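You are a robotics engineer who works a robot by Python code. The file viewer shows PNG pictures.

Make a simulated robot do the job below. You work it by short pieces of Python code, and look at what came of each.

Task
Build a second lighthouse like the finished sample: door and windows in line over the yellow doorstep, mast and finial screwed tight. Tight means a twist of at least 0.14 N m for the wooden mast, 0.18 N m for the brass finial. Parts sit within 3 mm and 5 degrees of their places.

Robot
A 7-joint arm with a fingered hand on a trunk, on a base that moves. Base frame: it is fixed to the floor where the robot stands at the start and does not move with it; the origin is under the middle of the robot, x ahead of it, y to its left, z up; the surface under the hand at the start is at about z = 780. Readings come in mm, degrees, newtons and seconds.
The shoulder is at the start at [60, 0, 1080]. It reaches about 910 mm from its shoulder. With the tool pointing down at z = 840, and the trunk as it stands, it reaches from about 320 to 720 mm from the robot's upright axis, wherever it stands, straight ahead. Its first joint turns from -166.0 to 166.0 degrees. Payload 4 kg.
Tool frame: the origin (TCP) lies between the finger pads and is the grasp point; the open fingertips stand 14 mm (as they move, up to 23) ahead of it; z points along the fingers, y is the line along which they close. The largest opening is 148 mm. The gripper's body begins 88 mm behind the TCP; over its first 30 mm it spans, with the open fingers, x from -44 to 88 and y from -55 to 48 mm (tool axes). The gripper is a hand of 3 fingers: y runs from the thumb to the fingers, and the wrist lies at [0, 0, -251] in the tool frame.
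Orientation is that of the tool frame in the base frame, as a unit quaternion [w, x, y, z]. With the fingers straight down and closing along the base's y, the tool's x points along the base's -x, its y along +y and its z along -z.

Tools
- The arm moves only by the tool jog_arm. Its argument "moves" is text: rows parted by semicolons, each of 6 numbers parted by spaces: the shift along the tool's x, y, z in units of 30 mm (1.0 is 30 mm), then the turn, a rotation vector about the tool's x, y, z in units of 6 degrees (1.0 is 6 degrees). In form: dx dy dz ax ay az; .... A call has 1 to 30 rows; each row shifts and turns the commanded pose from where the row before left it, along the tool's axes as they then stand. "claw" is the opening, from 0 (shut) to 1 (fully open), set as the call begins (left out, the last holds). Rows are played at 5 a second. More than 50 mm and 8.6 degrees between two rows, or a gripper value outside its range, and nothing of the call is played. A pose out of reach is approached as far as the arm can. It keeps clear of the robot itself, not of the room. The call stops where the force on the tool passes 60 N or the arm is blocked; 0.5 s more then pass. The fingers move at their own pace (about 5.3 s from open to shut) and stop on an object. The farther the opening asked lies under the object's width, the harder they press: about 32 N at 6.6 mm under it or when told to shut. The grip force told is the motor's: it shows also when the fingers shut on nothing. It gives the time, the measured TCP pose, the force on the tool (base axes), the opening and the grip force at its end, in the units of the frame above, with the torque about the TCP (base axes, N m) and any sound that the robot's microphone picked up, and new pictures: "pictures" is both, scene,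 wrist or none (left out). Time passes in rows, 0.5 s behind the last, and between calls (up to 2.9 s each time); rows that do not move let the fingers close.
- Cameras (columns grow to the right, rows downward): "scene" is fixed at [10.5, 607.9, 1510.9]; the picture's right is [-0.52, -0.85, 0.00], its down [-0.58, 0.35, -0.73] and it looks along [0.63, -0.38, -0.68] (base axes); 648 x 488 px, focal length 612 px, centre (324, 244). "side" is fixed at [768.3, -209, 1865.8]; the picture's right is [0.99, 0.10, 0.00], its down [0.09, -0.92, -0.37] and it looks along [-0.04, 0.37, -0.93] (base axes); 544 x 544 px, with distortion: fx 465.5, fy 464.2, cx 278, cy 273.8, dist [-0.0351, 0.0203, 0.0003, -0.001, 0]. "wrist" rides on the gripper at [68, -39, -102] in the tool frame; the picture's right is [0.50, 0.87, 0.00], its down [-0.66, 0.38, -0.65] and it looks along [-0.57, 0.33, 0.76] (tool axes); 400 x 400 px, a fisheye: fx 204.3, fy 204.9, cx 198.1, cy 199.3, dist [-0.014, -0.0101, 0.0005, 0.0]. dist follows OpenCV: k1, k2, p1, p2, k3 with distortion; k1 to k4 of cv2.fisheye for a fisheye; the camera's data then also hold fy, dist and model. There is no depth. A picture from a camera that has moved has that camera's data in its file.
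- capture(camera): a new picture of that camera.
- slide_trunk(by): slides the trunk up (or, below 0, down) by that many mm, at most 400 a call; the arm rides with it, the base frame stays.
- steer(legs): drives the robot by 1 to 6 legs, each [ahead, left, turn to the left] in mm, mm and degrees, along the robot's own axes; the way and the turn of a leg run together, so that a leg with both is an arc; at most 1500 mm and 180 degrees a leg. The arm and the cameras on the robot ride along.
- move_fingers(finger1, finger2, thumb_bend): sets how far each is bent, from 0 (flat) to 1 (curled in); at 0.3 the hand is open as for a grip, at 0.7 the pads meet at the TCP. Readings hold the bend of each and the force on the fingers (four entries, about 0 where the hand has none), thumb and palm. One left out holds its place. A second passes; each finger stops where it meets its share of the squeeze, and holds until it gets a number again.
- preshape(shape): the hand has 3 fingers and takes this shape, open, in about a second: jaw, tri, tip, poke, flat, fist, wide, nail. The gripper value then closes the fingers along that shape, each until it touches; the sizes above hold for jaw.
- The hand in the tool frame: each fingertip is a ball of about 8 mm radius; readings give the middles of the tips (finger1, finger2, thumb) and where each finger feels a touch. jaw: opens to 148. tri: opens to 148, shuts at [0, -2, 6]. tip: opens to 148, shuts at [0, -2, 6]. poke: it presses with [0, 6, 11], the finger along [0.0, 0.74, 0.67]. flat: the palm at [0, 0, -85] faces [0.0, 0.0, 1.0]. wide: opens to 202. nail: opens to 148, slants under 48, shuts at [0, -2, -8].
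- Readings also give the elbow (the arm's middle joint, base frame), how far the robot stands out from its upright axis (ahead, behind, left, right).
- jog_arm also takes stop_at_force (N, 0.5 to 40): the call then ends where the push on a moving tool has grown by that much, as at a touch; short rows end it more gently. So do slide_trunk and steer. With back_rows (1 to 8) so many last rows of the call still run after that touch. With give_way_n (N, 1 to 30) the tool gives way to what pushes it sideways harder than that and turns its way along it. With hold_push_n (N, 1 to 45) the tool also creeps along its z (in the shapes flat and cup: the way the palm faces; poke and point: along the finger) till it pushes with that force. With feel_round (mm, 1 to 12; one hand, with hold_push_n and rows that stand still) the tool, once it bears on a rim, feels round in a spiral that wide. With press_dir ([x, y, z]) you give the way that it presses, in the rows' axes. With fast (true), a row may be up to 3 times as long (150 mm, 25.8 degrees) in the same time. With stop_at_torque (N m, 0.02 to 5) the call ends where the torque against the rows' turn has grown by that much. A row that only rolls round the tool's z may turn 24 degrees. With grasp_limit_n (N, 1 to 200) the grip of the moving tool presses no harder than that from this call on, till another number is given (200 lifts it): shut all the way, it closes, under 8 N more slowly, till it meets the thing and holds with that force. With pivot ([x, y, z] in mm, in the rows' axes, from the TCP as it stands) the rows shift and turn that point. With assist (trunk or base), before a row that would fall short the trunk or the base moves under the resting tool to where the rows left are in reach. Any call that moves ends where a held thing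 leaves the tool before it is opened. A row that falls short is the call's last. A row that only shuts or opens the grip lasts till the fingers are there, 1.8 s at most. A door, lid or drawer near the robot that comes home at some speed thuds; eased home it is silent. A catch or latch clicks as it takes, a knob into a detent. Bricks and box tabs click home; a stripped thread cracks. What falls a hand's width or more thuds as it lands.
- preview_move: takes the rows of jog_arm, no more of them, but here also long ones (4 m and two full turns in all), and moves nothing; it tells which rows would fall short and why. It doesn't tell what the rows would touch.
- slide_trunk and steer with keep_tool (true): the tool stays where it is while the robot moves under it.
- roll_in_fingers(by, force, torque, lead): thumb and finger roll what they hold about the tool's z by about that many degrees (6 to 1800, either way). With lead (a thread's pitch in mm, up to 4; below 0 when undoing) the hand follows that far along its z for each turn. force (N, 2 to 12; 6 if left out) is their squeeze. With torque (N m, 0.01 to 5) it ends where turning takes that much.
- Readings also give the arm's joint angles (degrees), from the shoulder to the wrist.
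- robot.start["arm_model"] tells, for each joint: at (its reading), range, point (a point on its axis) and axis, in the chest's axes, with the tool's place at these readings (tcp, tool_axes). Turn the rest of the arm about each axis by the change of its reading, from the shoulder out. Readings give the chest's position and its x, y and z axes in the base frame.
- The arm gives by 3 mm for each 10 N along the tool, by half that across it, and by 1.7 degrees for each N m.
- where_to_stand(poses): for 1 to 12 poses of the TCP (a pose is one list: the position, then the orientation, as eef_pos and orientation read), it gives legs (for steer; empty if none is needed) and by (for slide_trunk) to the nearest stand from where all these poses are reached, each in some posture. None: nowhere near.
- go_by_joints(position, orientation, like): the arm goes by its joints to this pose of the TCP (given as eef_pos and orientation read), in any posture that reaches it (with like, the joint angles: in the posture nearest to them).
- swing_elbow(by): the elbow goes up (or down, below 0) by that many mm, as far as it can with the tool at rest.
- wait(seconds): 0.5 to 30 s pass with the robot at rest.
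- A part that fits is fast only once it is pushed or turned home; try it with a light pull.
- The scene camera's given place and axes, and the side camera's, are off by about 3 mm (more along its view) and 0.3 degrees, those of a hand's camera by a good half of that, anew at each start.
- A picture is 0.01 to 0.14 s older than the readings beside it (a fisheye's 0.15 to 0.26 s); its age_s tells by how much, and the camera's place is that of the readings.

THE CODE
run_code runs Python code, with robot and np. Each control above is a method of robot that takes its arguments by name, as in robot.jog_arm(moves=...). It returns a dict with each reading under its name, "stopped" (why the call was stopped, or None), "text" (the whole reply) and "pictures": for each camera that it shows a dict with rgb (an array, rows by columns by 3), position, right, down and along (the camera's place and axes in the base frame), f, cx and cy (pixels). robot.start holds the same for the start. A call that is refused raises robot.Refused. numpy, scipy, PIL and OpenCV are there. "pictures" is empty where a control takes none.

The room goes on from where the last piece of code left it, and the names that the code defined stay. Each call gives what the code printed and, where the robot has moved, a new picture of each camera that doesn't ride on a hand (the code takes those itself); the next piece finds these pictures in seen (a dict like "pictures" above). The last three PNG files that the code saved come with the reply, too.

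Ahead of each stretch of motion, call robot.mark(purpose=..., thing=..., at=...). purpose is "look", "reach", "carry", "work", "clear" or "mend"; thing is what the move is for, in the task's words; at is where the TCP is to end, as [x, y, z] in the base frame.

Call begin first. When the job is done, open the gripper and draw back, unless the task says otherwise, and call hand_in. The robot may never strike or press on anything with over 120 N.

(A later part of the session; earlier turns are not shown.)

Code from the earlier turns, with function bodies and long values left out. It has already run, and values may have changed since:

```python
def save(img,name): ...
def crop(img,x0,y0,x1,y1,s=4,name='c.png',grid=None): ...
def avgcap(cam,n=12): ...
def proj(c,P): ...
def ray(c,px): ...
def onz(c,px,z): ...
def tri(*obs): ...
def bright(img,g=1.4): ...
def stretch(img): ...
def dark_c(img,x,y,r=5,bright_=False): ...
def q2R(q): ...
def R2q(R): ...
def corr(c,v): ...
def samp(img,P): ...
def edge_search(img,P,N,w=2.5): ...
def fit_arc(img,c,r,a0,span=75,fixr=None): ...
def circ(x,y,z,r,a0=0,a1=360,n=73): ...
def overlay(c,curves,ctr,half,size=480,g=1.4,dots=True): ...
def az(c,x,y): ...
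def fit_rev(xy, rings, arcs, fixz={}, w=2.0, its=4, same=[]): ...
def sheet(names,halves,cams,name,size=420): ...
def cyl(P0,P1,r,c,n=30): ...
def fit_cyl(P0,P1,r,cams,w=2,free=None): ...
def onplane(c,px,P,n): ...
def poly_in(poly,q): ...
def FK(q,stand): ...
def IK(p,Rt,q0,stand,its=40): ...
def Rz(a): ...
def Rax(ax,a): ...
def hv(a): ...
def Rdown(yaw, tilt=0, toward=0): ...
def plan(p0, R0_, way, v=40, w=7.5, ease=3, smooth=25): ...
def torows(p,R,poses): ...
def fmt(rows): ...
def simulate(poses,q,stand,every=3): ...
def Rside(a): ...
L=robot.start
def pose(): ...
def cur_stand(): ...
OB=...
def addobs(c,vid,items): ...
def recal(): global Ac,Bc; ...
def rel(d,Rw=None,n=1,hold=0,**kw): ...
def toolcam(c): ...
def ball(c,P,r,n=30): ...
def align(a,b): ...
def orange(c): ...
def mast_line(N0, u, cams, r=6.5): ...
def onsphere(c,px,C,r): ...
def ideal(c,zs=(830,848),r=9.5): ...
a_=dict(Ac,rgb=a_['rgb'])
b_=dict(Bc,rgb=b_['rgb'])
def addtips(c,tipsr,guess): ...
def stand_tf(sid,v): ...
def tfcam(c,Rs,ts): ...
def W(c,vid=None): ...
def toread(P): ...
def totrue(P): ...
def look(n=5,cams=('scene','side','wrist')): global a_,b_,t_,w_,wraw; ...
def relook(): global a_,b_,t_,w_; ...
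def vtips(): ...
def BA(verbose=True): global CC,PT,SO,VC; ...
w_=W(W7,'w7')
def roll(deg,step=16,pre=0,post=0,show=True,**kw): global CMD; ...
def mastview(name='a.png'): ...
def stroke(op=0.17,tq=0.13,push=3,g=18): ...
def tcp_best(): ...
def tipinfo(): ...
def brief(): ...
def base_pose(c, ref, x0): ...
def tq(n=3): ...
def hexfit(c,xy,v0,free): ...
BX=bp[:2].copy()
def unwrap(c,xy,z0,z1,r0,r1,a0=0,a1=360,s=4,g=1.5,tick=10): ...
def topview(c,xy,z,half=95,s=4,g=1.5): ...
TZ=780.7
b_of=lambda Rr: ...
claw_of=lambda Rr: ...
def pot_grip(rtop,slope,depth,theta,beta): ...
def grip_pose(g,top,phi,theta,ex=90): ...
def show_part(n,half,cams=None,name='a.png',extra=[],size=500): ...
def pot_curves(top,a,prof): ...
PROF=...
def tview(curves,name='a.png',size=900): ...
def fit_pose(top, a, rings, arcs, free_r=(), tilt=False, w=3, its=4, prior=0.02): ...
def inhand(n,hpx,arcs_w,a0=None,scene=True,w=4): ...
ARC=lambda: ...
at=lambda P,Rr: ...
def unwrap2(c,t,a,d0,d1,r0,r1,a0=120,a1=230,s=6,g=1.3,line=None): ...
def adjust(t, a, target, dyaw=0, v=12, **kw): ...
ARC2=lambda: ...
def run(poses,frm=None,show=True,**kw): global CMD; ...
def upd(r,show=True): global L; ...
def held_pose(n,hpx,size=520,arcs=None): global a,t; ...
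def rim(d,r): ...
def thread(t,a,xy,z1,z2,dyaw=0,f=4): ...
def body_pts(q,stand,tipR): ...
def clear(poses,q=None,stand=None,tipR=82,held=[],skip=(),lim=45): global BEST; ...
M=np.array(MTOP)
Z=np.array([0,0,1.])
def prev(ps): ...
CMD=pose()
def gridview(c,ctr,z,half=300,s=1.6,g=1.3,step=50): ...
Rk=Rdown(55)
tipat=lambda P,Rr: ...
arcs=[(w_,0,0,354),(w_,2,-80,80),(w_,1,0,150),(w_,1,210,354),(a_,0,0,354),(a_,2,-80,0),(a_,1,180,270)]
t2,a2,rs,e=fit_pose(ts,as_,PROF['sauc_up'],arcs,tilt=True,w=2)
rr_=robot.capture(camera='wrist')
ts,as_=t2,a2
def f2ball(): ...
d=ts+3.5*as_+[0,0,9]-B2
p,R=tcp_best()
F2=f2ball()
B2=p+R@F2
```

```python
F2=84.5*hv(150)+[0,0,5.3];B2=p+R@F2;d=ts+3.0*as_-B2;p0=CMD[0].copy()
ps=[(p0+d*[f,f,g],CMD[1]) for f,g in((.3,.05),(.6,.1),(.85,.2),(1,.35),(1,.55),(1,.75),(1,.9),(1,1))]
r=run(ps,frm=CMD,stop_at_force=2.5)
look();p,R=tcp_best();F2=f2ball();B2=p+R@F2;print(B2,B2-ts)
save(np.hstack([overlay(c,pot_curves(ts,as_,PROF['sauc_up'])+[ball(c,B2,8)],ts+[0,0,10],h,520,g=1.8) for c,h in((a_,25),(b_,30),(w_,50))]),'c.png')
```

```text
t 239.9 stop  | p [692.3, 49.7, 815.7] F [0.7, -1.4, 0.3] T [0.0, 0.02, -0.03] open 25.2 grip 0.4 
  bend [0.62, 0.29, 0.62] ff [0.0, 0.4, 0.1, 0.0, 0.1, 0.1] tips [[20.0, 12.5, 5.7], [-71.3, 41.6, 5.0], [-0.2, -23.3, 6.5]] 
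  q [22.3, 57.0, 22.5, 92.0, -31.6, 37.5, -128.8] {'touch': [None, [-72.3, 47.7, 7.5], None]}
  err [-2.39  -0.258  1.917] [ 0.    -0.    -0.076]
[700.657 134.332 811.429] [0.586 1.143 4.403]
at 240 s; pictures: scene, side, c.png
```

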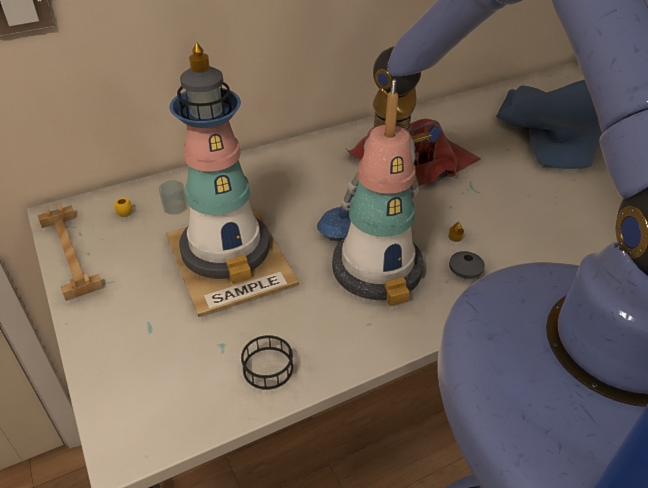

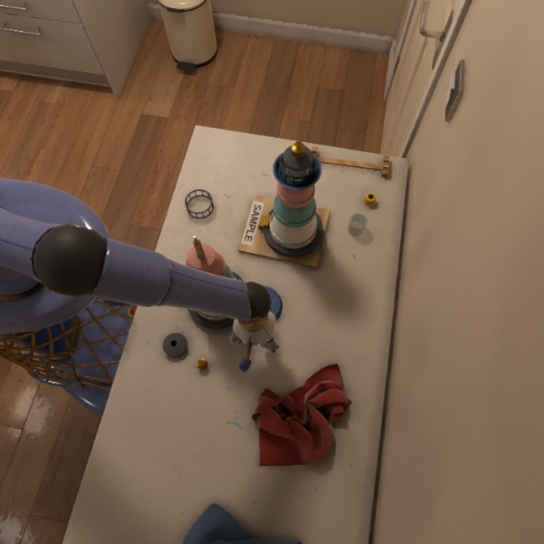

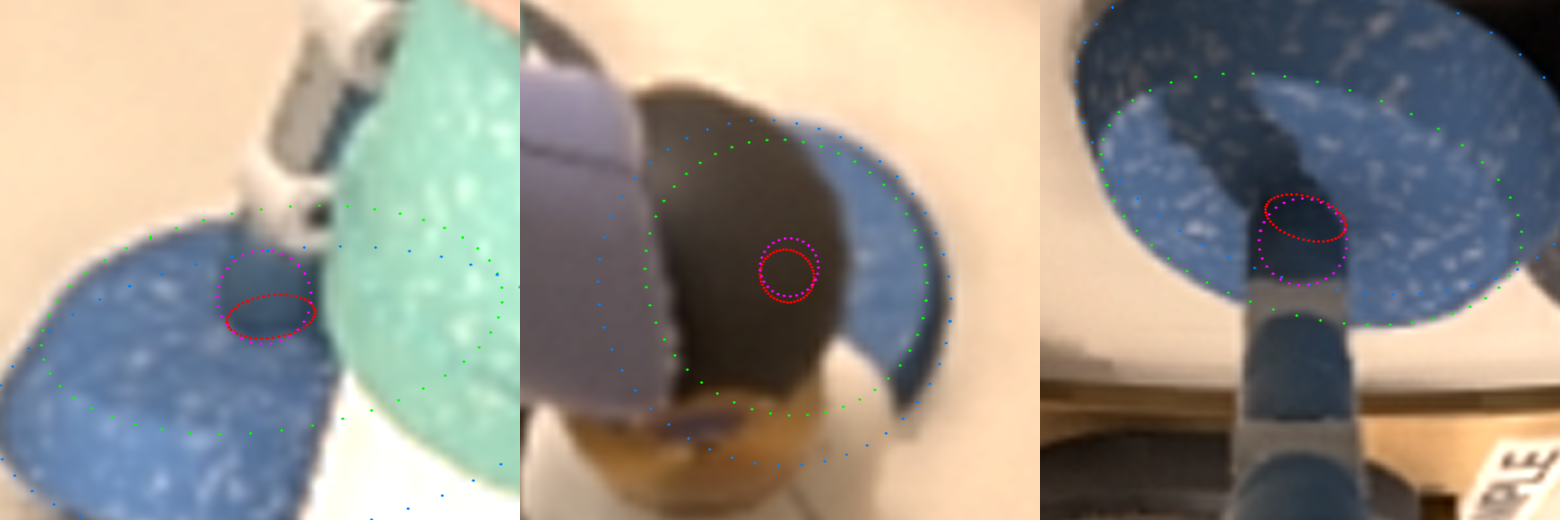

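```python
r=rel([17,-1.5,-4.5],n=5,stop_at_force=6)
look();p,R=tcp_best();F2=f2ball();B2=p+R@F2;print(B2)
tf=np.r_[B2[:2]-[4,0],794.7]
save(np.hstack([overlay(c,pot_curves(tf,Z,PROF['sauc_up'])+[ball(c,B2,8)],tf+[0,0,10],h,520,g=1.8) for c,h in((a_,35),(b_,40),(w_,65))]),'c.png')
```

```text
t 241.4 stop  | p [710.9, 47.2, 811.5] F [0.1, 0.6, -0.4] T [-0.03, 0.0, -0.01] open 25.2 grip 0.1 
  bend [0.62, 0.3, 0.62] ff [0.1, 0.1, 0.1, 0.1, 0.0, 0.1] tips [[20.0, 12.5, 5.7], [-71.7, 40.7, 5.7], [-0.2, -23.3, 6.5]] 
  q [21.7, 59.7, 22.8, 87.1, -31.3, 39.8, -129.9] {}
  err [-0.79  -1.258  2.217] [0.102 0.053 0.026]
[718.411 132.377 806.525]
at 241 s; pictures: scene, side, c.png
```

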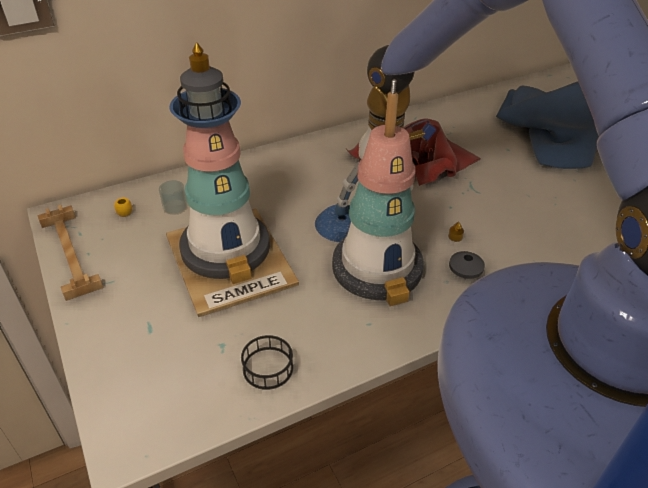

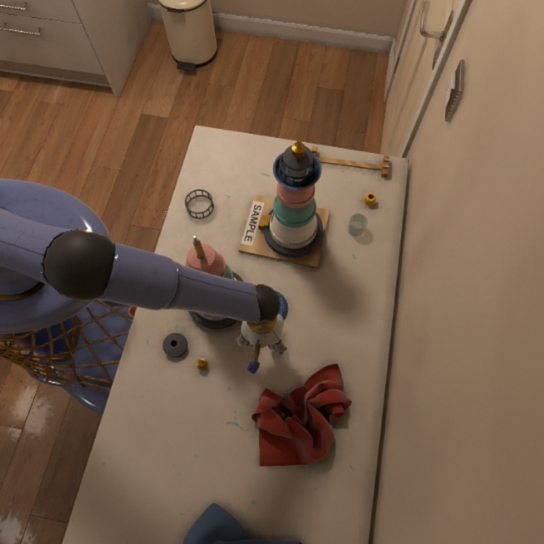

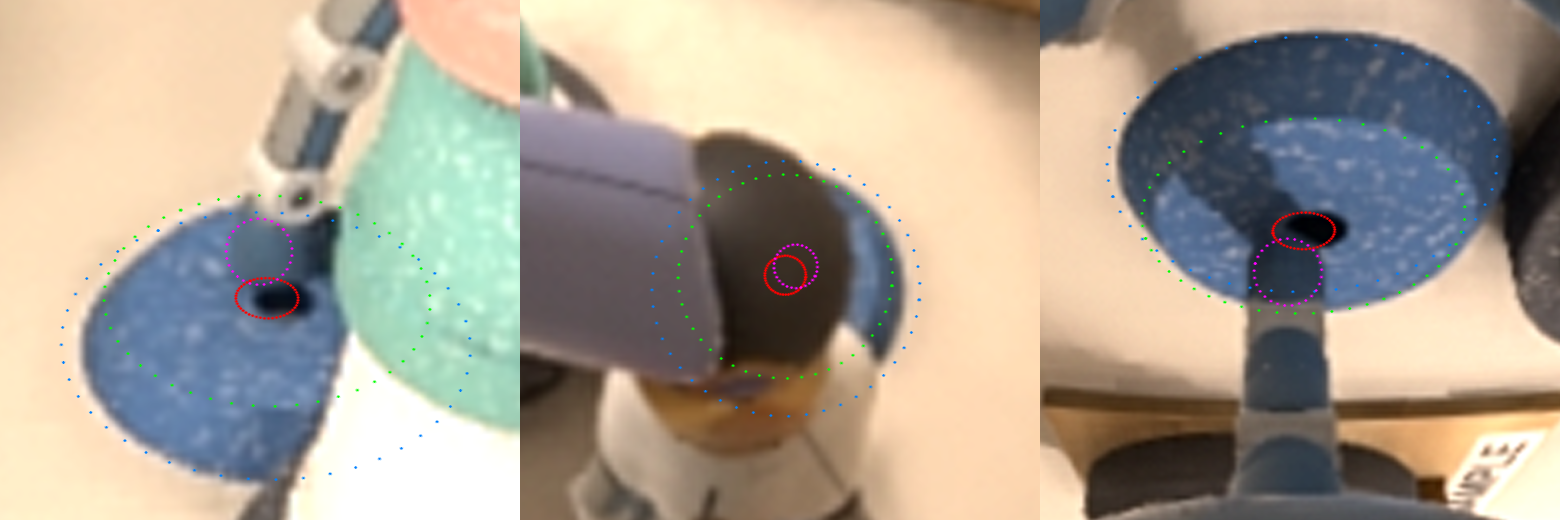

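```python
xy,rs,e=fit_rev(tf[:2]-[3,1],[(781,49.5),(794.7,39.7),(794.7,7.6)],[(w_,0,-90,90),(w_,2,-100,100),(a_,2,0,354),(a_,0,-90,0),(a_,1,190,230),(w_,1,0,150),(w_,1,210,300)],w=2.0,fixz={0:780.9});print(xy,rs,e)
SX2=xy.copy();SH=rs[2,0]
ys=np.arange(-380,0,10.);P=np.c_[382+.083*ys,ys,0*ys+TZ];q_=proj(b_,P);N=proj(b_,P+[1,0,0])-q_;N/=np.linalg.norm(N,axis=1)[:,None]
E,g=edge_search(b_['rgb'],q_,N,3);X=np.array([onz(b_,k,TZ) for k in E]);EDGE=np.polyfit(X[:,1],X[:,0],1);print(EDGE,np.std(np.polyval(EDGE,X[:,1])-X[:,0]))
en=hv(-np.degrees(np.arctan(EDGE[0])));yE=-235;CE=np.array([np.polyval(EDGE,yE),yE,0])+10*en
zb=SH+3.5
way=[tipat((716,110,zb),Rdown(53)),tipat((684,15,zb),Rdown(25)),tipat((648,-62,zb),Rdown(22)),tipat((595,-115,zb),Rdown(5)),tipat(CE+[60,35,zb],Rdown(-15)),tipat(CE+[0,0,zb],Rdown(-20))]
ps=plan(*tipat(np.r_[xy,zb],Rk),way,v=13,w=3,ease=3,smooth=25);OB.pop('saucer',None)
q=clear(ps,tipR=[23,82,23],held=[(F2+np.r_[50*hv(k)[:2],16],1) for k in range(0,360,10)],lim=30)
for phi in(-4.7,10):
    Rh=Rdown(phi-90,90,phi);Gh=CE-35.3*hv(phi)+[0,0,798.5]
    ps2=plan(*ps[-1],[(ps[-1][0]+[0,0,30],None),(Gh-70*hv(phi)+[0,0,20],Rh),(Gh,Rh)],v=20,w=7.5);q2=clear(ps2,q=q,tipR=35,lim=-999)
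    for sg in(1,-1):
        R1=Rz(25)@Rh@Rz(sg*90);R2=Rz(65-phi)@Rh@Rz(sg*179.9)
        ps3=plan(Gh,Rh,[(Gh+[10,0,110],Rh),((470,-130,1000),R1),((540,40,1170),R2),(np.r_[BX,1170]-35*hv(65),R2),(np.r_[BX,1055]-35*hv(65),R2)],v=20,w=7.5)
        print(phi,sg,end=' ');clear(ps3,q=q2,tipR=15,lim=-999)
```

```text
[711.137 130.117] [[780.903  49.911]
 [796.384  38.876]
 [795.564   6.999]] 0.39940346944162264
[  0.089 382.198] 0.34878754699718023
rows 46 ikerr 0.0 qend [  81.   45.    7.  123.  -22.   14. -126.] qmin [  22.   45.    6.   89.  -32.   13. -129.] qmax [  81.   60.   22.  124.  -21.   38. -116.] {'table/fing': (9, 0), 'table/held': (1, 0), 'finial/fing': (15, 11), 'finial/held': (15, 20), 'base/held': (2, 0), 'cloth/fing': (11, 5), 'cloth/held': (15, 17), 'tower/held': (17, 0)}
rows 24 ikerr 0.0 qend [ 152.  104.   40.   99.   21.   52. -154.] qmin [  82.   42.    7.   98.  -22.   14. -154.] qmax [ 156.  104.   40.  123.   21.   59. -126.] {}
-4.7 1 rows 44 ikerr 0.0 qend [ 77.  55.  42. 126.  58.  64.  22.] qmin [  77.   36.   40.   99.   22.   42. -153.] qmax [155. 104.  51. 131.  64.  81.  37.] {}
-4.7 -1 rows 44 ikerr 313.6 qend [ 116.  118.   94.  135.  -67.   58. -172.] qmin [  86.   93.   40.   99.  -67.   42. -172.] qmax [ 156.  118.  137.  135.   25.   75. -150.] {}
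rows 23 ikerr 0.0 qend [ 137.  101.   38.   85.   21.   68. -149.] qmin [  82.   42.    7.   82.  -22.   14. -150.] qmax [ 140.  101.   38.  123.   21.   75. -126.] {}
10 1 rows 43 ikerr 0.0 qend [ 71.  51.  36. 126.  62.  69.  19.] qmin [  71.   32.   36.   86.   21.   60. -149.] qmax [140. 100.  43. 129.  67.  85.  35.] {}
10 -1 rows 43 ikerr 313.6 qend [ 116.  118.   94.  135.  -67.   58. -172.] qmin [  85.   87.   38.   86.  -67.   58. -172.] qmax [ 144.  118.  138.  135.   25.   76. -146.] {}
at 241 s; pictures: none, as the robot has not moved
```

```python
F2=84.7*hv(150)+[0,0,5.0];B2=p+R@F2;d=np.r_[SX2+[.3,.5],798.4]-B2;p0=CMD[0].copy()
ps=[(p0+d*[f,f,g],CMD[1]) for f,g in((.5,.1),(1,.35),(1,.6),(1,.85),(1,1))]
r=run(ps,frm=CMD,stop_at_force=2.5)
look();p,R=tcp_best();B2=p+R@F2;print(B2)
tf=np.r_[SX2,SH]
save(np.hstack([overlay(c,pot_curves(tf,Z,PROF['sauc_up'])+[ball(c,B2,8)],tf+[0,0,10],h,520,g=1.8) for c,h in((a_,35),(w_,65))]),'c.png')
```

```text
t 242.9 stop  | p [703.5, 46.4, 802.1] F [-1.0, 0.7, 1.9] T [0.09, 0.0, 0.05] open 25.2 grip 0.4 
  bend [0.62, 0.29, 0.62] ff [0.0, 1.2, 0.0, 0.0, 0.0, 0.0] tips [[20.0, 12.5, 5.7], [-71.8, 42.0, 6.3], [-0.2, -23.3, 6.5]] 
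  q [22.0, 59.8, 22.3, 88.6, -31.8, 38.1, -129.6] {'touch': [None, [-70.9, 38.7, 7.5], None]}
  err [-1.256 -0.742  0.641] [0.256 0.004 0.026]
[711.293 131.185 798.002]
at 243 s; pictures: scene, side, c.png
```

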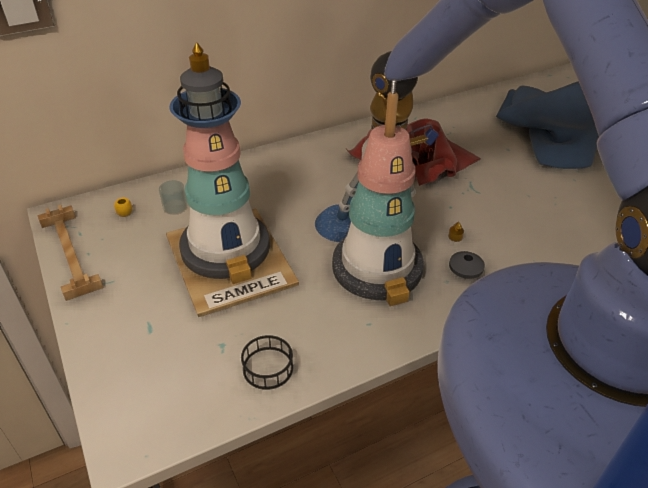

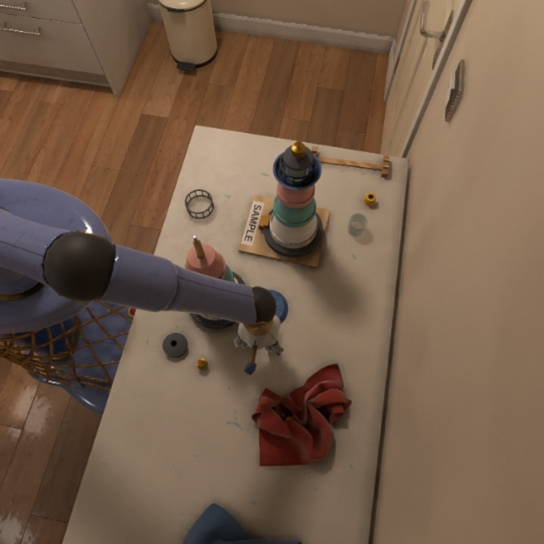

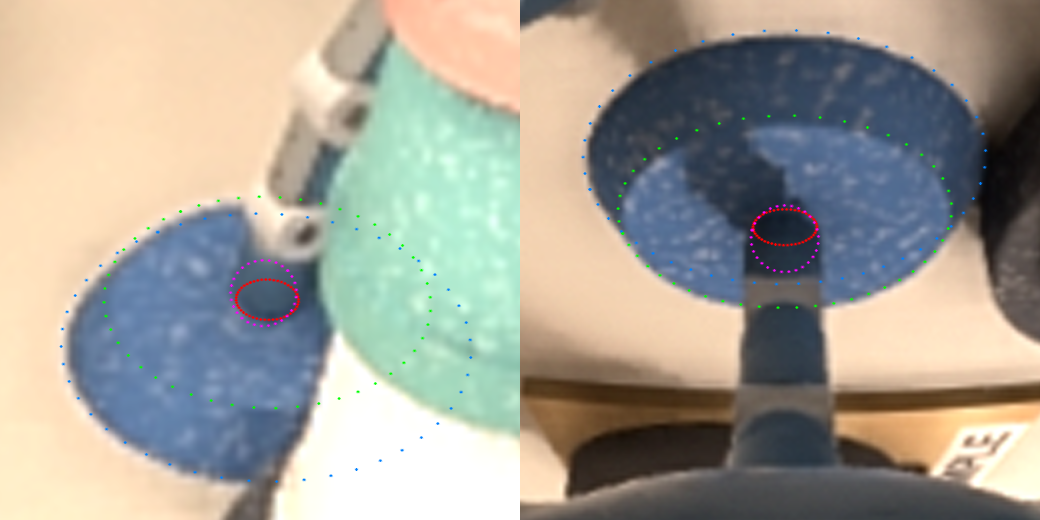

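```python
zc=(CMD[0]+CMD[1]@F2)[2]+1.0
way=[tipat((716,110,zc),Rdown(50)),tipat((684,15,zc),Rdown(22)),tipat((648,-62,zc),Rdown(22)),tipat((595,-115,zc),Rdown(5)),tipat(CE+[45,22,zc],Rdown(-18))]
ps=plan(*CMD,way,v=17.5,w=4,ease=2,smooth=25)
q=clear(ps,tipR=[23,82,23],held=[(F2+np.r_[50*hv(k)[:2],16],1) for k in range(0,360,10)],lim=30)
robot.mark(purpose='mend',thing='fallen saucer, slid to the table edge',at=[float(x) for x in tipat(CE+[0,0,zc],Rdown(-20))[0]])
r=run(ps,frm=CMD)
look();p,R=tcp_best();B2=p+R@F2;print(B2)
tf=np.r_[B2[:2],SH];ED=np.c_[np.polyval(EDGE,np.arange(-380,0,3.)),np.arange(-380,0,3.),np.full(127,TZ)]
save(np.hstack([overlay(c,pot_curves(tf,Z,PROF['sauc_up'])+[ball(c,B2,8),ED],tf+[0,0,10],h,700,g=1.5) for c,h in((b_,50),(w_,110))]),'c.png')
```

```text
rows 32 ikerr 0.0 qend [  73.   45.    6.  123.  -20.   13. -121.] qmin [  22.   45.    6.   89.  -32.   13. -129.] qmax [  73.   60.   22.  123.  -20.   38. -114.] {'table/fing': (7, 0), 'table/held': (-1, 0), 'finial/fing': (9, 8), 'finial/held': (15, 15), 'base/held': (3, 0), 'cloth/fing': (15, 4), 'cloth/held': (16, 13), 'tower/held': (18, 0)}
t 249.3 stop  | p [347.8, -226.4, 803.1] F [0.4, -0.3, 2.6] T [0.05, -0.18, 0.01] open 25.2 grip 1.0 
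  bend [0.62, 0.27, 0.62] ff [0.0, 2.3, 0.0, 0.0, 0.1, 0.0] tips [[20.0, 12.5, 5.7], [-73.4, 43.2, 5.2], [-0.2, -23.3, 6.5]] 
  q [71.6, 45.1, 7.2, 122.8, -20.1, 13.1, -121.1] {'touch': [None, [-71.5, 41.4, 9.9], None]}
t 250.1 stop  | p [332.3, -232.3, 804.3] F [1.6, 0.2, 0.8] T [0.05, -0.13, 0.02] open 25.2 grip 0.5 
  bend [0.62, 0.27, 0.62] ff [0.1, 1.8, 0.0, 0.0, 0.1, 0.1] tips [[20.0, 12.5, 5.7], [-73.4, 43.2, 5.2], [-0.2, -23.3, 6.5]] 
  q [73.4, 44.8, 6.6, 123.3, -20.4, 12.6, -121.4] {'touch': [None, [-71.5, 40.5, 10.0], None]}
  err [-1.019 -0.8    1.841] [-0.054 -0.34   0.168]
[ 415.169 -214.045  799.666]
at 250 s; pictures: scene, side, c.png
```

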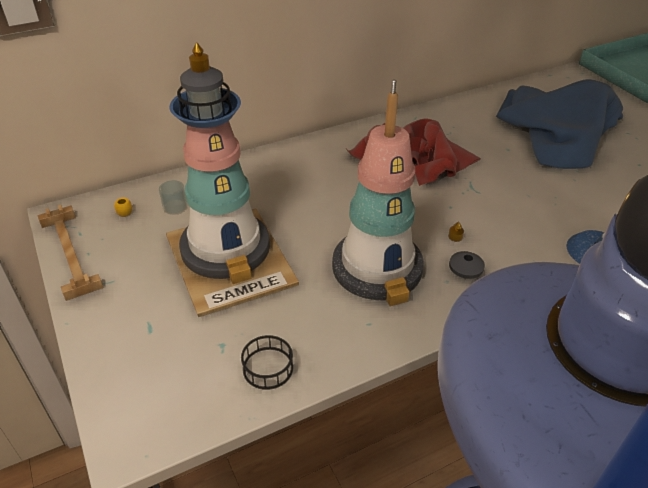

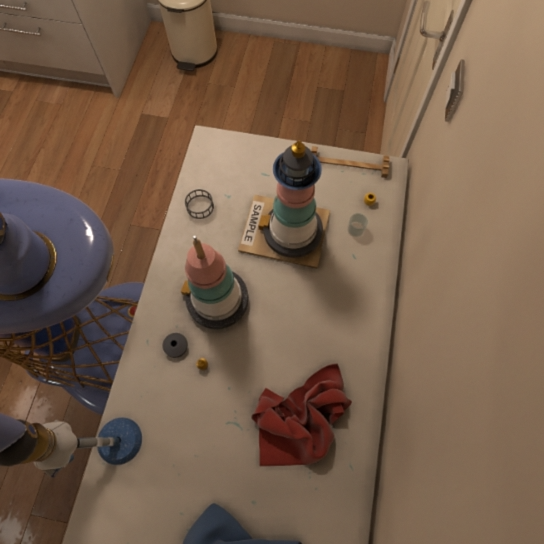

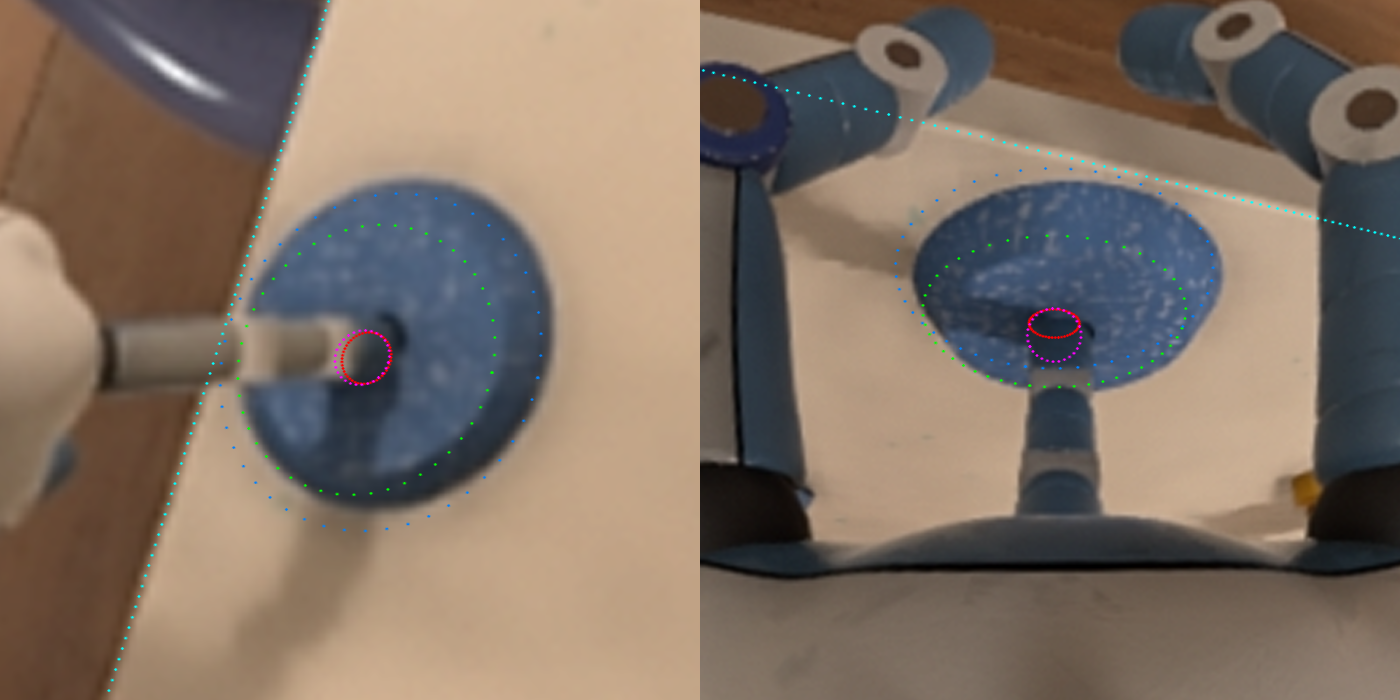

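```python
et=np.cross(Z,en)
marg=lambda P:(np.array([P[0],P[1],0])-[EDGE[1],0,0])@en
def fit_flat(x0):
    return fit_rev(x0,[(781,49.7),(795.6,38.9)],[(w_,0,-90,90),(b_,0,-110,110),(b_,1,130,230),(w_,1,0,150),(w_,1,210,354)],w=2.5,fixz={0:780.9})
xy,rs,e=fit_flat(B2[:2]+[4,4]);print(xy,rs,e,marg(xy),marg(B2))
m0=marg(B2);p0=CMD[0].copy()
ps=plan(*CMD,[(p0-(m0-20)*en-12*et,None),(p0-(m0-9.5)*en-34*et,None)],v=9,ease=2,smooth=6)
r=run(ps,frm=CMD)
look();p,R=tcp_best();B2=p+R@F2;print(B2)
xy,rs,e=fit_flat(B2[:2]+[3,4]);print(xy,rs,e,marg(xy),marg(B2))
tf=np.r_[xy,SH]
save(np.hstack([overlay(c,[circ(*xy,*k) for k in rs]+[ball(c,B2,8),ED],tf+[0,0,10],h,700,g=1.5) for c,h in((b_,50),(w_,110))]),'c.png')
```

```text
[ 418.574 -208.657] [[780.901  49.754]
 [796.541  38.613]] 0.33061290277713273 54.794279482152376 51.88244129113732
t 252.2 stop  | p [288.0, -263.6, 803.7] F [0.5, 0.9, 3.1] T [0.07, -0.2, 0.05] open 25.2 grip 1.2 
  bend [0.62, 0.27, 0.62] ff [0.1, 2.7, 0.1, 0.0, 0.1, 0.0] tips [[20.0, 12.5, 5.7], [-71.3, 45.4, 5.8], [-0.2, -23.3, 6.5]] 
  q [83.3, 46.2, 8.9, 119.8, -22.9, 15.7, -127.6] {'touch': [None, [-70.3, 40.7, 8.2], None]}
  err [-0.08  -2.006  1.241] [ 0.286 -0.393  0.394]
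[ 370.686 -244.353  799.233]
[ 372.63  -238.205] [[780.901  49.807]
 [796.308  38.967]] 0.3005212599821428 11.661417173118217 10.272037508562857
at 252 s; pictures: scene, side, c.png
```

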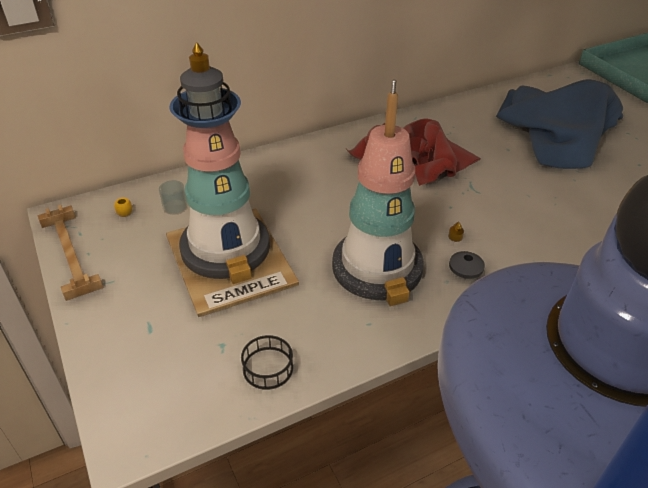

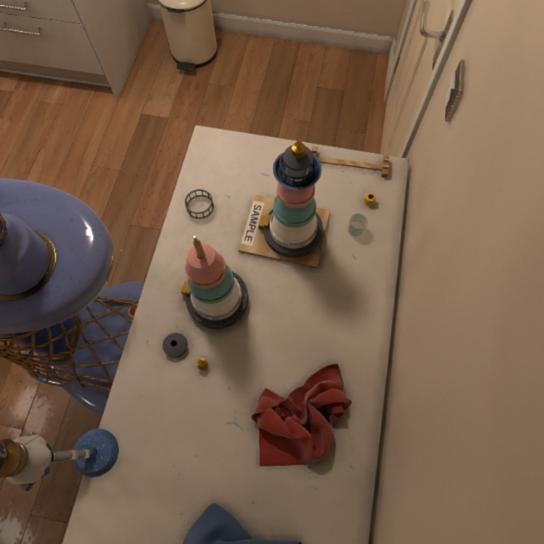

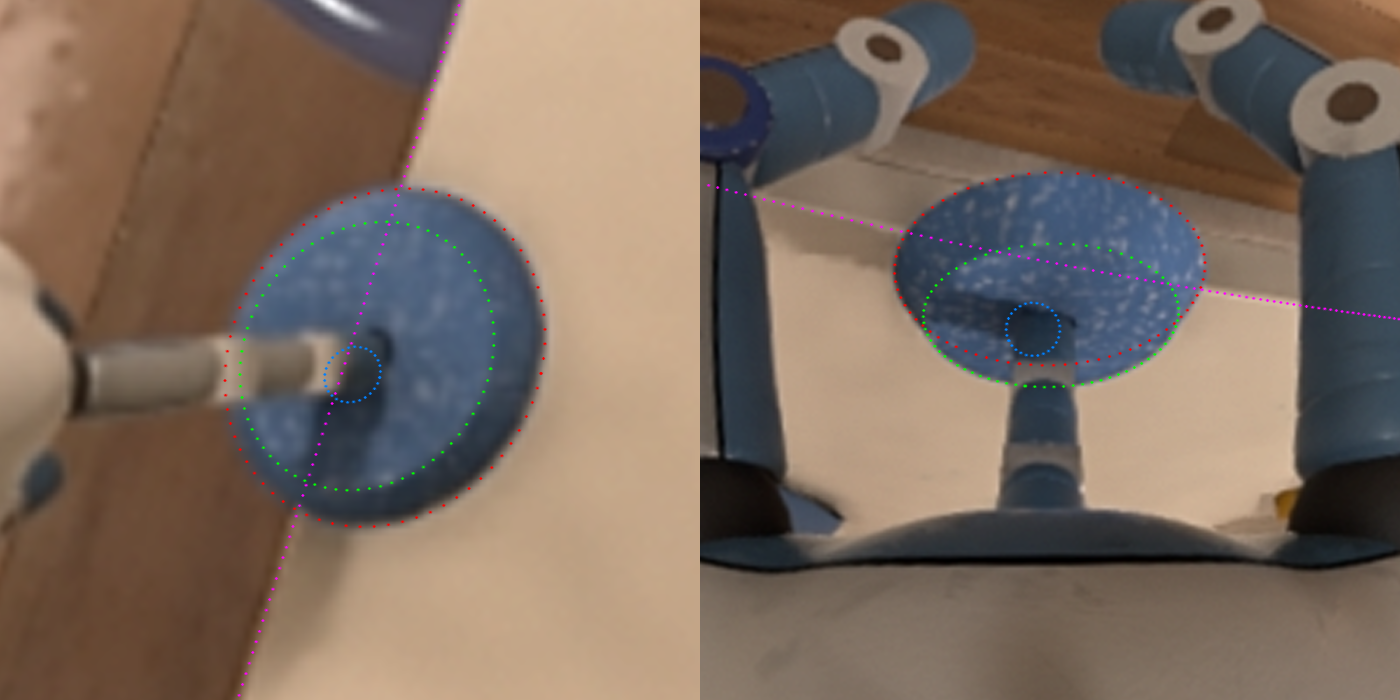

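```python
SX2=xy.copy();phi=10;Rh=Rdown(phi-90,90,phi);Gh=np.r_[SX2,799.8]-35*hv(phi);p0=CMD[0].copy()
ps0=[(p0+[.5,2,1.5],CMD[1]),(p0+[.8,3.5,5],CMD[1]),(p0+[.8,3.5,12],CMD[1]),(p0+[0,3.5,22],CMD[1])]
ps=plan(*ps0[-1],[(Gh-50*hv(phi),Rh)],v=20,w=7.5,ease=2)
q=clear(ps0+ps,tipR=37,lim=-999);print(prev([ps0[-1],ps[len(ps)//2],ps[-1],(Gh,Rh)]),FK(q,cur_stand())[2][[3,5]])
robot.mark(purpose='mend',thing='fallen saucer, pinched at its overhang',at=[float(x) for x in Gh])
r=run(ps0,frm=CMD);r=run(ps,frm=CMD,claw=0.42)
look();p,R=tcp_best();print(p)
def balls(p,R):
    return [p+R@(np.r_[np.array(tp[:2])*(1+2.7/np.linalg.norm(tp[:2])),5.3]) for tp in L['fingertips']]
save(np.hstack([overlay(c,[circ(*xy,*k) for k in rs]+[ED]+[ball(c,k,8) for k in balls(p,R)],tf,h,700,g=1.6) for c,h in((b_,50),(w_,110))]),'c.png')
```

```text
rows 21 ikerr 0.0 qend [ 139.  100.   37.   79.   19.   75. -147.] qmin [  82.   42.    8.   79.  -23.   15. -150.] qmax [ 139.  100.   37.  122.   19.   75. -127.] {}
['every row is in reach', 'fingertips at the last pose, as now bent (base frame): [[340.0, -224.0, 811.0], [355.0, -315.0, 844.0], [343.0, -244.0, 776.0]]'] [[ -40.768 -121.37  1061.288]
 [  42.026 -296.477  799.806]]
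t 253.4 stop  | p [286.4, -258.9, 825.5] F [-1.1, -0.1, 0.8] T [0.0, 0.0, 0.0] open 25.2 grip 0.0 
  bend [0.62, 0.31, 0.62] ff [0.1, 0.1, 0.0, 0.0, 0.0, 0.0] tips [[20.0, 12.5, 5.7], [-68.8, 42.2, 5.8], [-0.2, -23.3, 6.5]] 
  q [83.9, 42.3, 9.9, 121.7, -22.5, 17.7, -127.6] {}
  err [-1.68  -0.806  1.041] [-0.    -0.     0.281]
t 257.2 stop  | p [287.3, -254.6, 801.3] F [0.2, -0.2, 0.3] T [-0.03, 0.03, -0.01] open 61.3 grip 0.1 
  bend [0.53, 0.53, 0.53] ff [0.1, 0.0, 0.0, 0.1, 0.1, 0.0] tips [[34.1, 19.8, 5.9], [-33.9, 20.8, 6.2], [0.4, -39.4, 6.1]] 
  q [138.4, 99.8, 36.1, 78.9, 20.2, 75.4, -147.2] {}
  err [-1.621 -1.635  1.5  ] [ 0.01  -0.114 -0.016]
[ 288.52  -254.107  801.502]
at 257 s; pictures: scene, side, c.png
```

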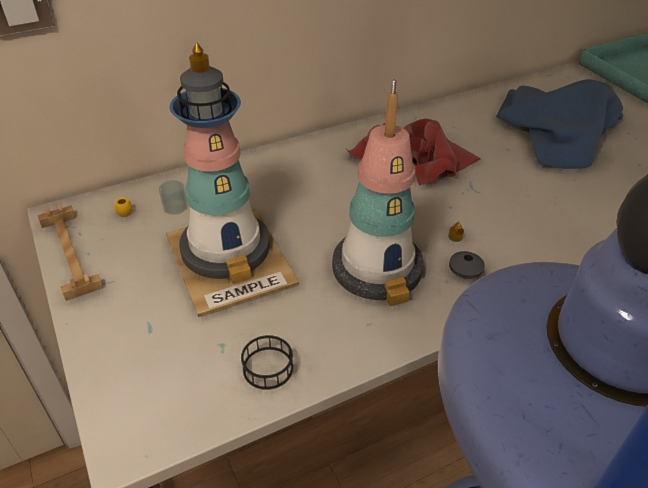

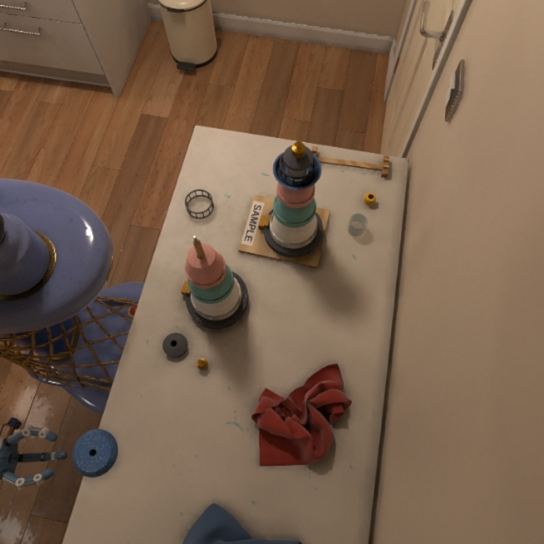

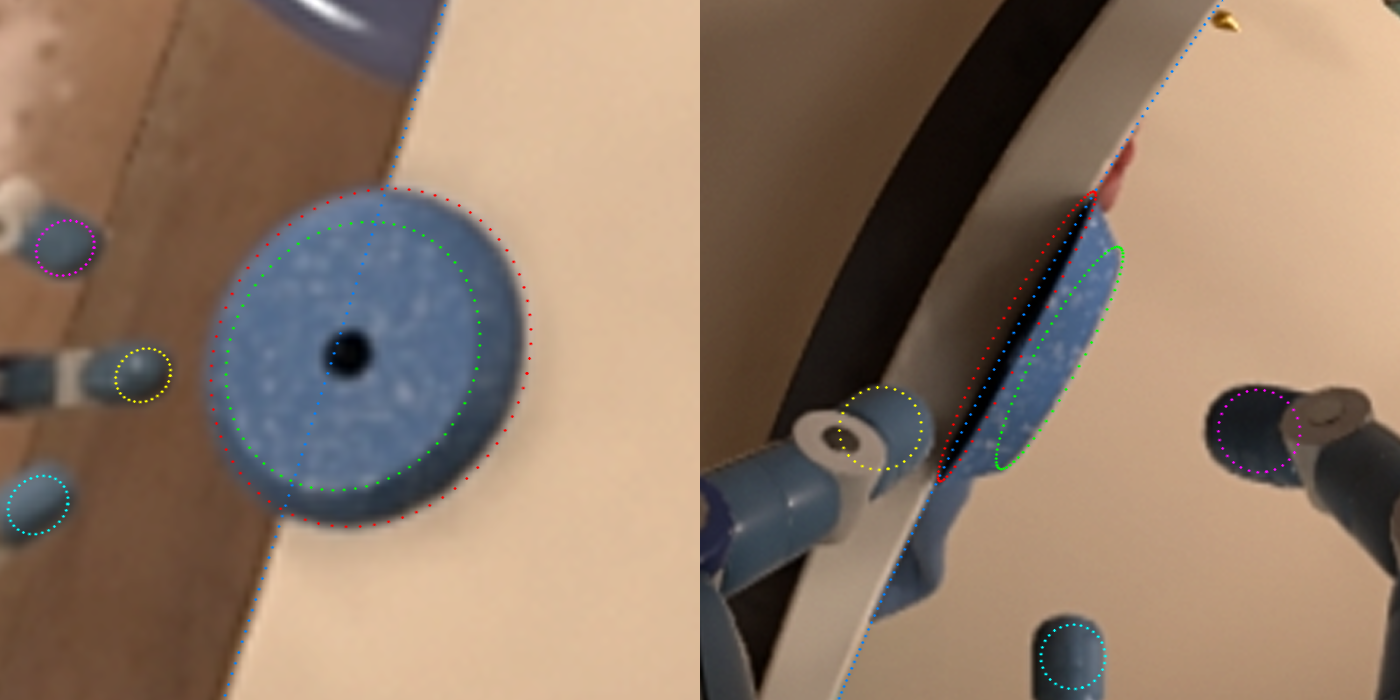

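```python
hb=dark_c(b_['rgb'],*proj(b_,tf)[0],6);print(onz(b_,hb,795.7))
xy,rs,e=fit_rev(xy-[1.5,0],[(781,49.8),(795.8,38.9)],[(w_,0,-80,80),(w_,1,-80,80),(b_,0,-110,110)],w=2,fixz={0:780.9});print(xy,rs,e,marg(xy))
Gh=np.r_[xy,799.8]-35.3*hv(phi);d=Gh-p
r=run(plan(*CMD,[(CMD[0]+d,None)],v=10,ease=2),frm=CMD,claw=0.34)
look();p,R=tcp_best();print(p-Gh,[(np.round(k-np.r_[xy,795.7],1),round(marg(k),1)) for k in balls(p,R)])
assert np.abs(p-Gh).max()<2.5
r=upd(robot.jog_arm(moves='; '.join(['0 0 0 0 0 0']*4),claw=0,grasp_limit_n=16))
look();p,R=tcp_best()
save(np.hstack([overlay(c,[circ(*xy,*k) for k in rs]+[ED]+[ball(c,k,8) for k in balls(p,R)],tf,h,700,g=1.6) for c,h in((b_,50),(w_,110))]),'c.png')
```

```text
[ 370.975 -238.484  795.7  ]
[ 371.808 -238.881] [[780.757  49.157]
 [795.482  39.185]] 0.4242399769725549 10.902897076683104
t 258.9 stop  | p [337.0, -245.6, 799.7] F [-0.5, -0.4, -0.6] T [0.04, 0.0, -0.01] open 51.7 grip 0.0 
  bend [0.57, 0.57, 0.56] ff [0.1, 0.0, 0.1, 0.0, 0.0, 0.0] tips [[27.5, 16.2, 6.1], [-29.8, 15.9, 5.5], [-0.5, -32.4, 6.0]] 
  q [136.3, 100.8, 37.8, 84.0, 21.5, 68.2, -148.5] {}
  err [-0.445 -1.731  1.602] [-0.052 -0.062  0.036]
[0.411 0.266 0.123] [(array([-34.4,  24.4,  21.8]), np.float64(-25.5)), (array([-23.5, -36.6,  21.4]), np.float64(-9.3)), (array([-29. ,  -5.5, -30.9]), np.float64(-17.5))]
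t 262.1 stop  | p [336.7, -245.7, 800.0] F [1.2, 0.3, 0.0] T [0.0, -0.07, -0.01] open 7.5 grip 16.0 
  bend [0.71, 0.71, 0.67] ff [0.0, 15.6, 0.0, 0.0, 13.9, 0.0] tips [[6.3, 5.1, 4.3], [-5.1, 3.7, 5.4], [-0.4, -11.4, 4.2]] 
  q [136.3, 100.8, 37.8, 84.0, 21.5, 68.3, -148.6] {'mean force': [0.07, -0.03, -0.08], 'touch': [None, [-1.8, 2.5, 3.9], [-0.9, -8.9, -0.5]]}
at 262 s; pictures: scene, side, c.png
```

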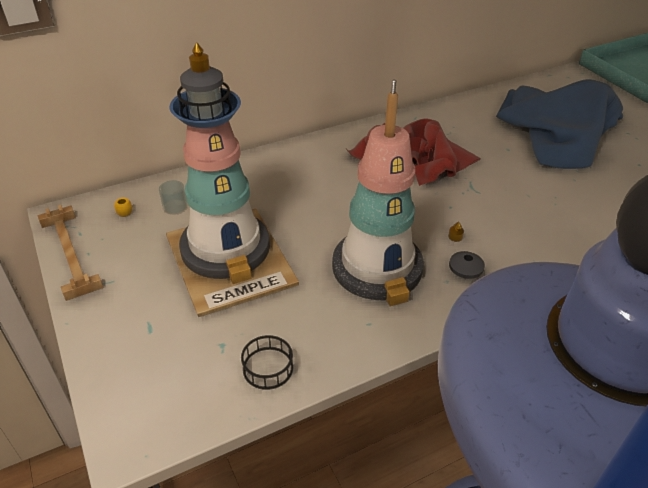

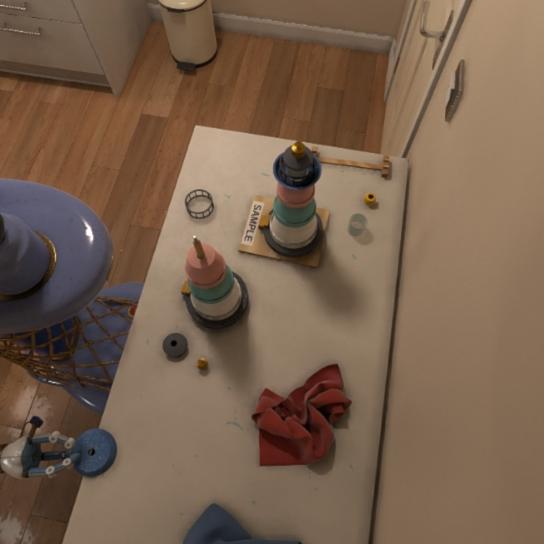

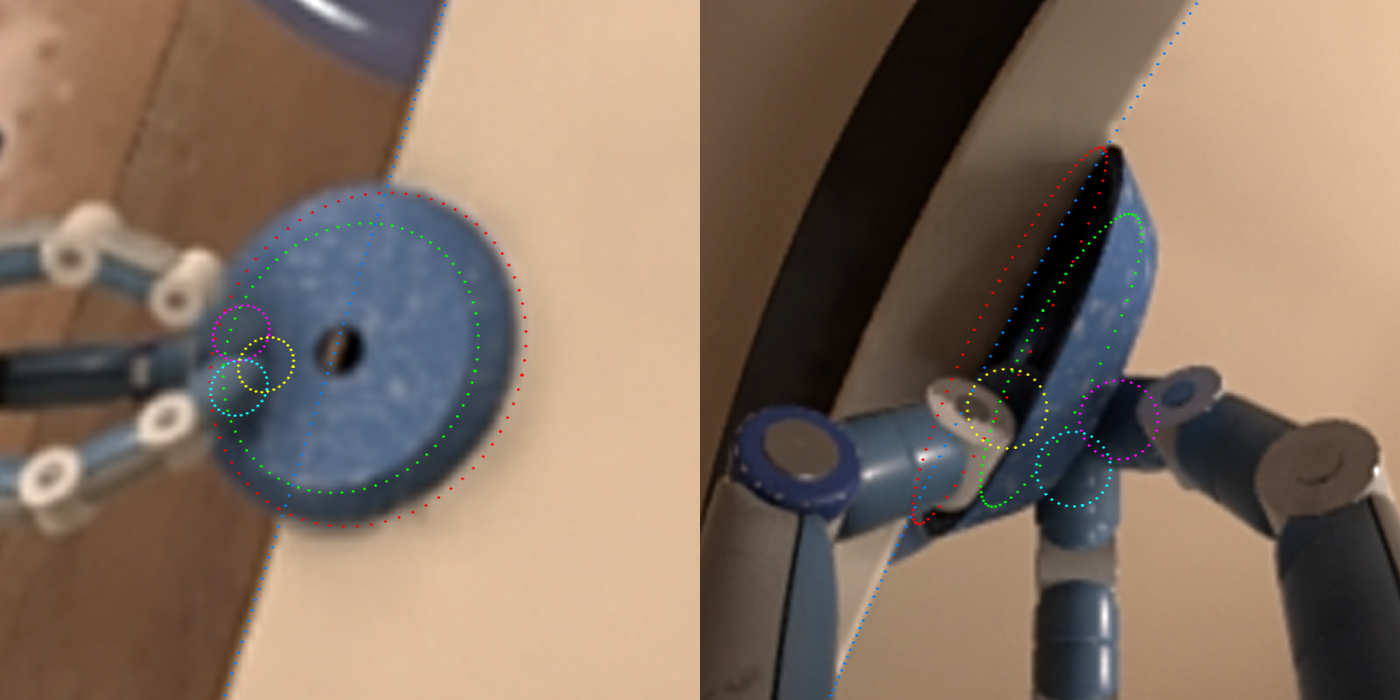

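```python
p0=CMD[0].copy();ph2=65
Rflip=lambda f:Rdown(phi+(ph2-phi)*f-90,90-42*np.sin(np.pi*f),phi+(ph2-phi)*f)@Rz(180*f)
R2=Rflip(1);Pend=np.r_[M[:2],1160]-34*hv(ph2)
way=[(p0+[15,3,35],Rh),(p0+[85,20,60],Rflip(.04))]
ps=plan(*CMD,way,v=18,w=7.5,ease=3)
robot.mark(purpose='mend',thing='fallen saucer, turned over',at=[float(x) for x in Pend])
r=run(ps,frm=CMD,grasp_limit_n=24)
look();p,R=tcp_best()
save(np.hstack([overlay(c,[ball(c,k,8) for k in balls(p,R)],p+R@[0,0,35],h,520,g=1.6) for c,h in((a_,50),(b_,50),(w_,110))]),'c.png')
```

```text
t 264.5 stop  | p [421.7, -226.9, 859.8] F [-0.4, 0.6, -0.2] T [-0.01, 0.02, 0.02] open 8.0 grip 23.7 
  bend [0.71, 0.71, 0.67] ff [0.0, 0.1, 0.1, 0.1, 22.3, 0.0] tips [[6.2, 4.2, 4.0], [-4.0, 4.1, 4.1], [0.1, -11.1, 4.6]] 
  q [131.5, 90.8, 43.0, 102.7, 28.0, 50.2, -141.4] {'touch': [None, None, [0.5, -6.7, 4.3]]}
  err [-0.745 -3.031  1.702] [-0.012  0.029 -0.074]
at 264 s; pictures: scene, side, c.png
```

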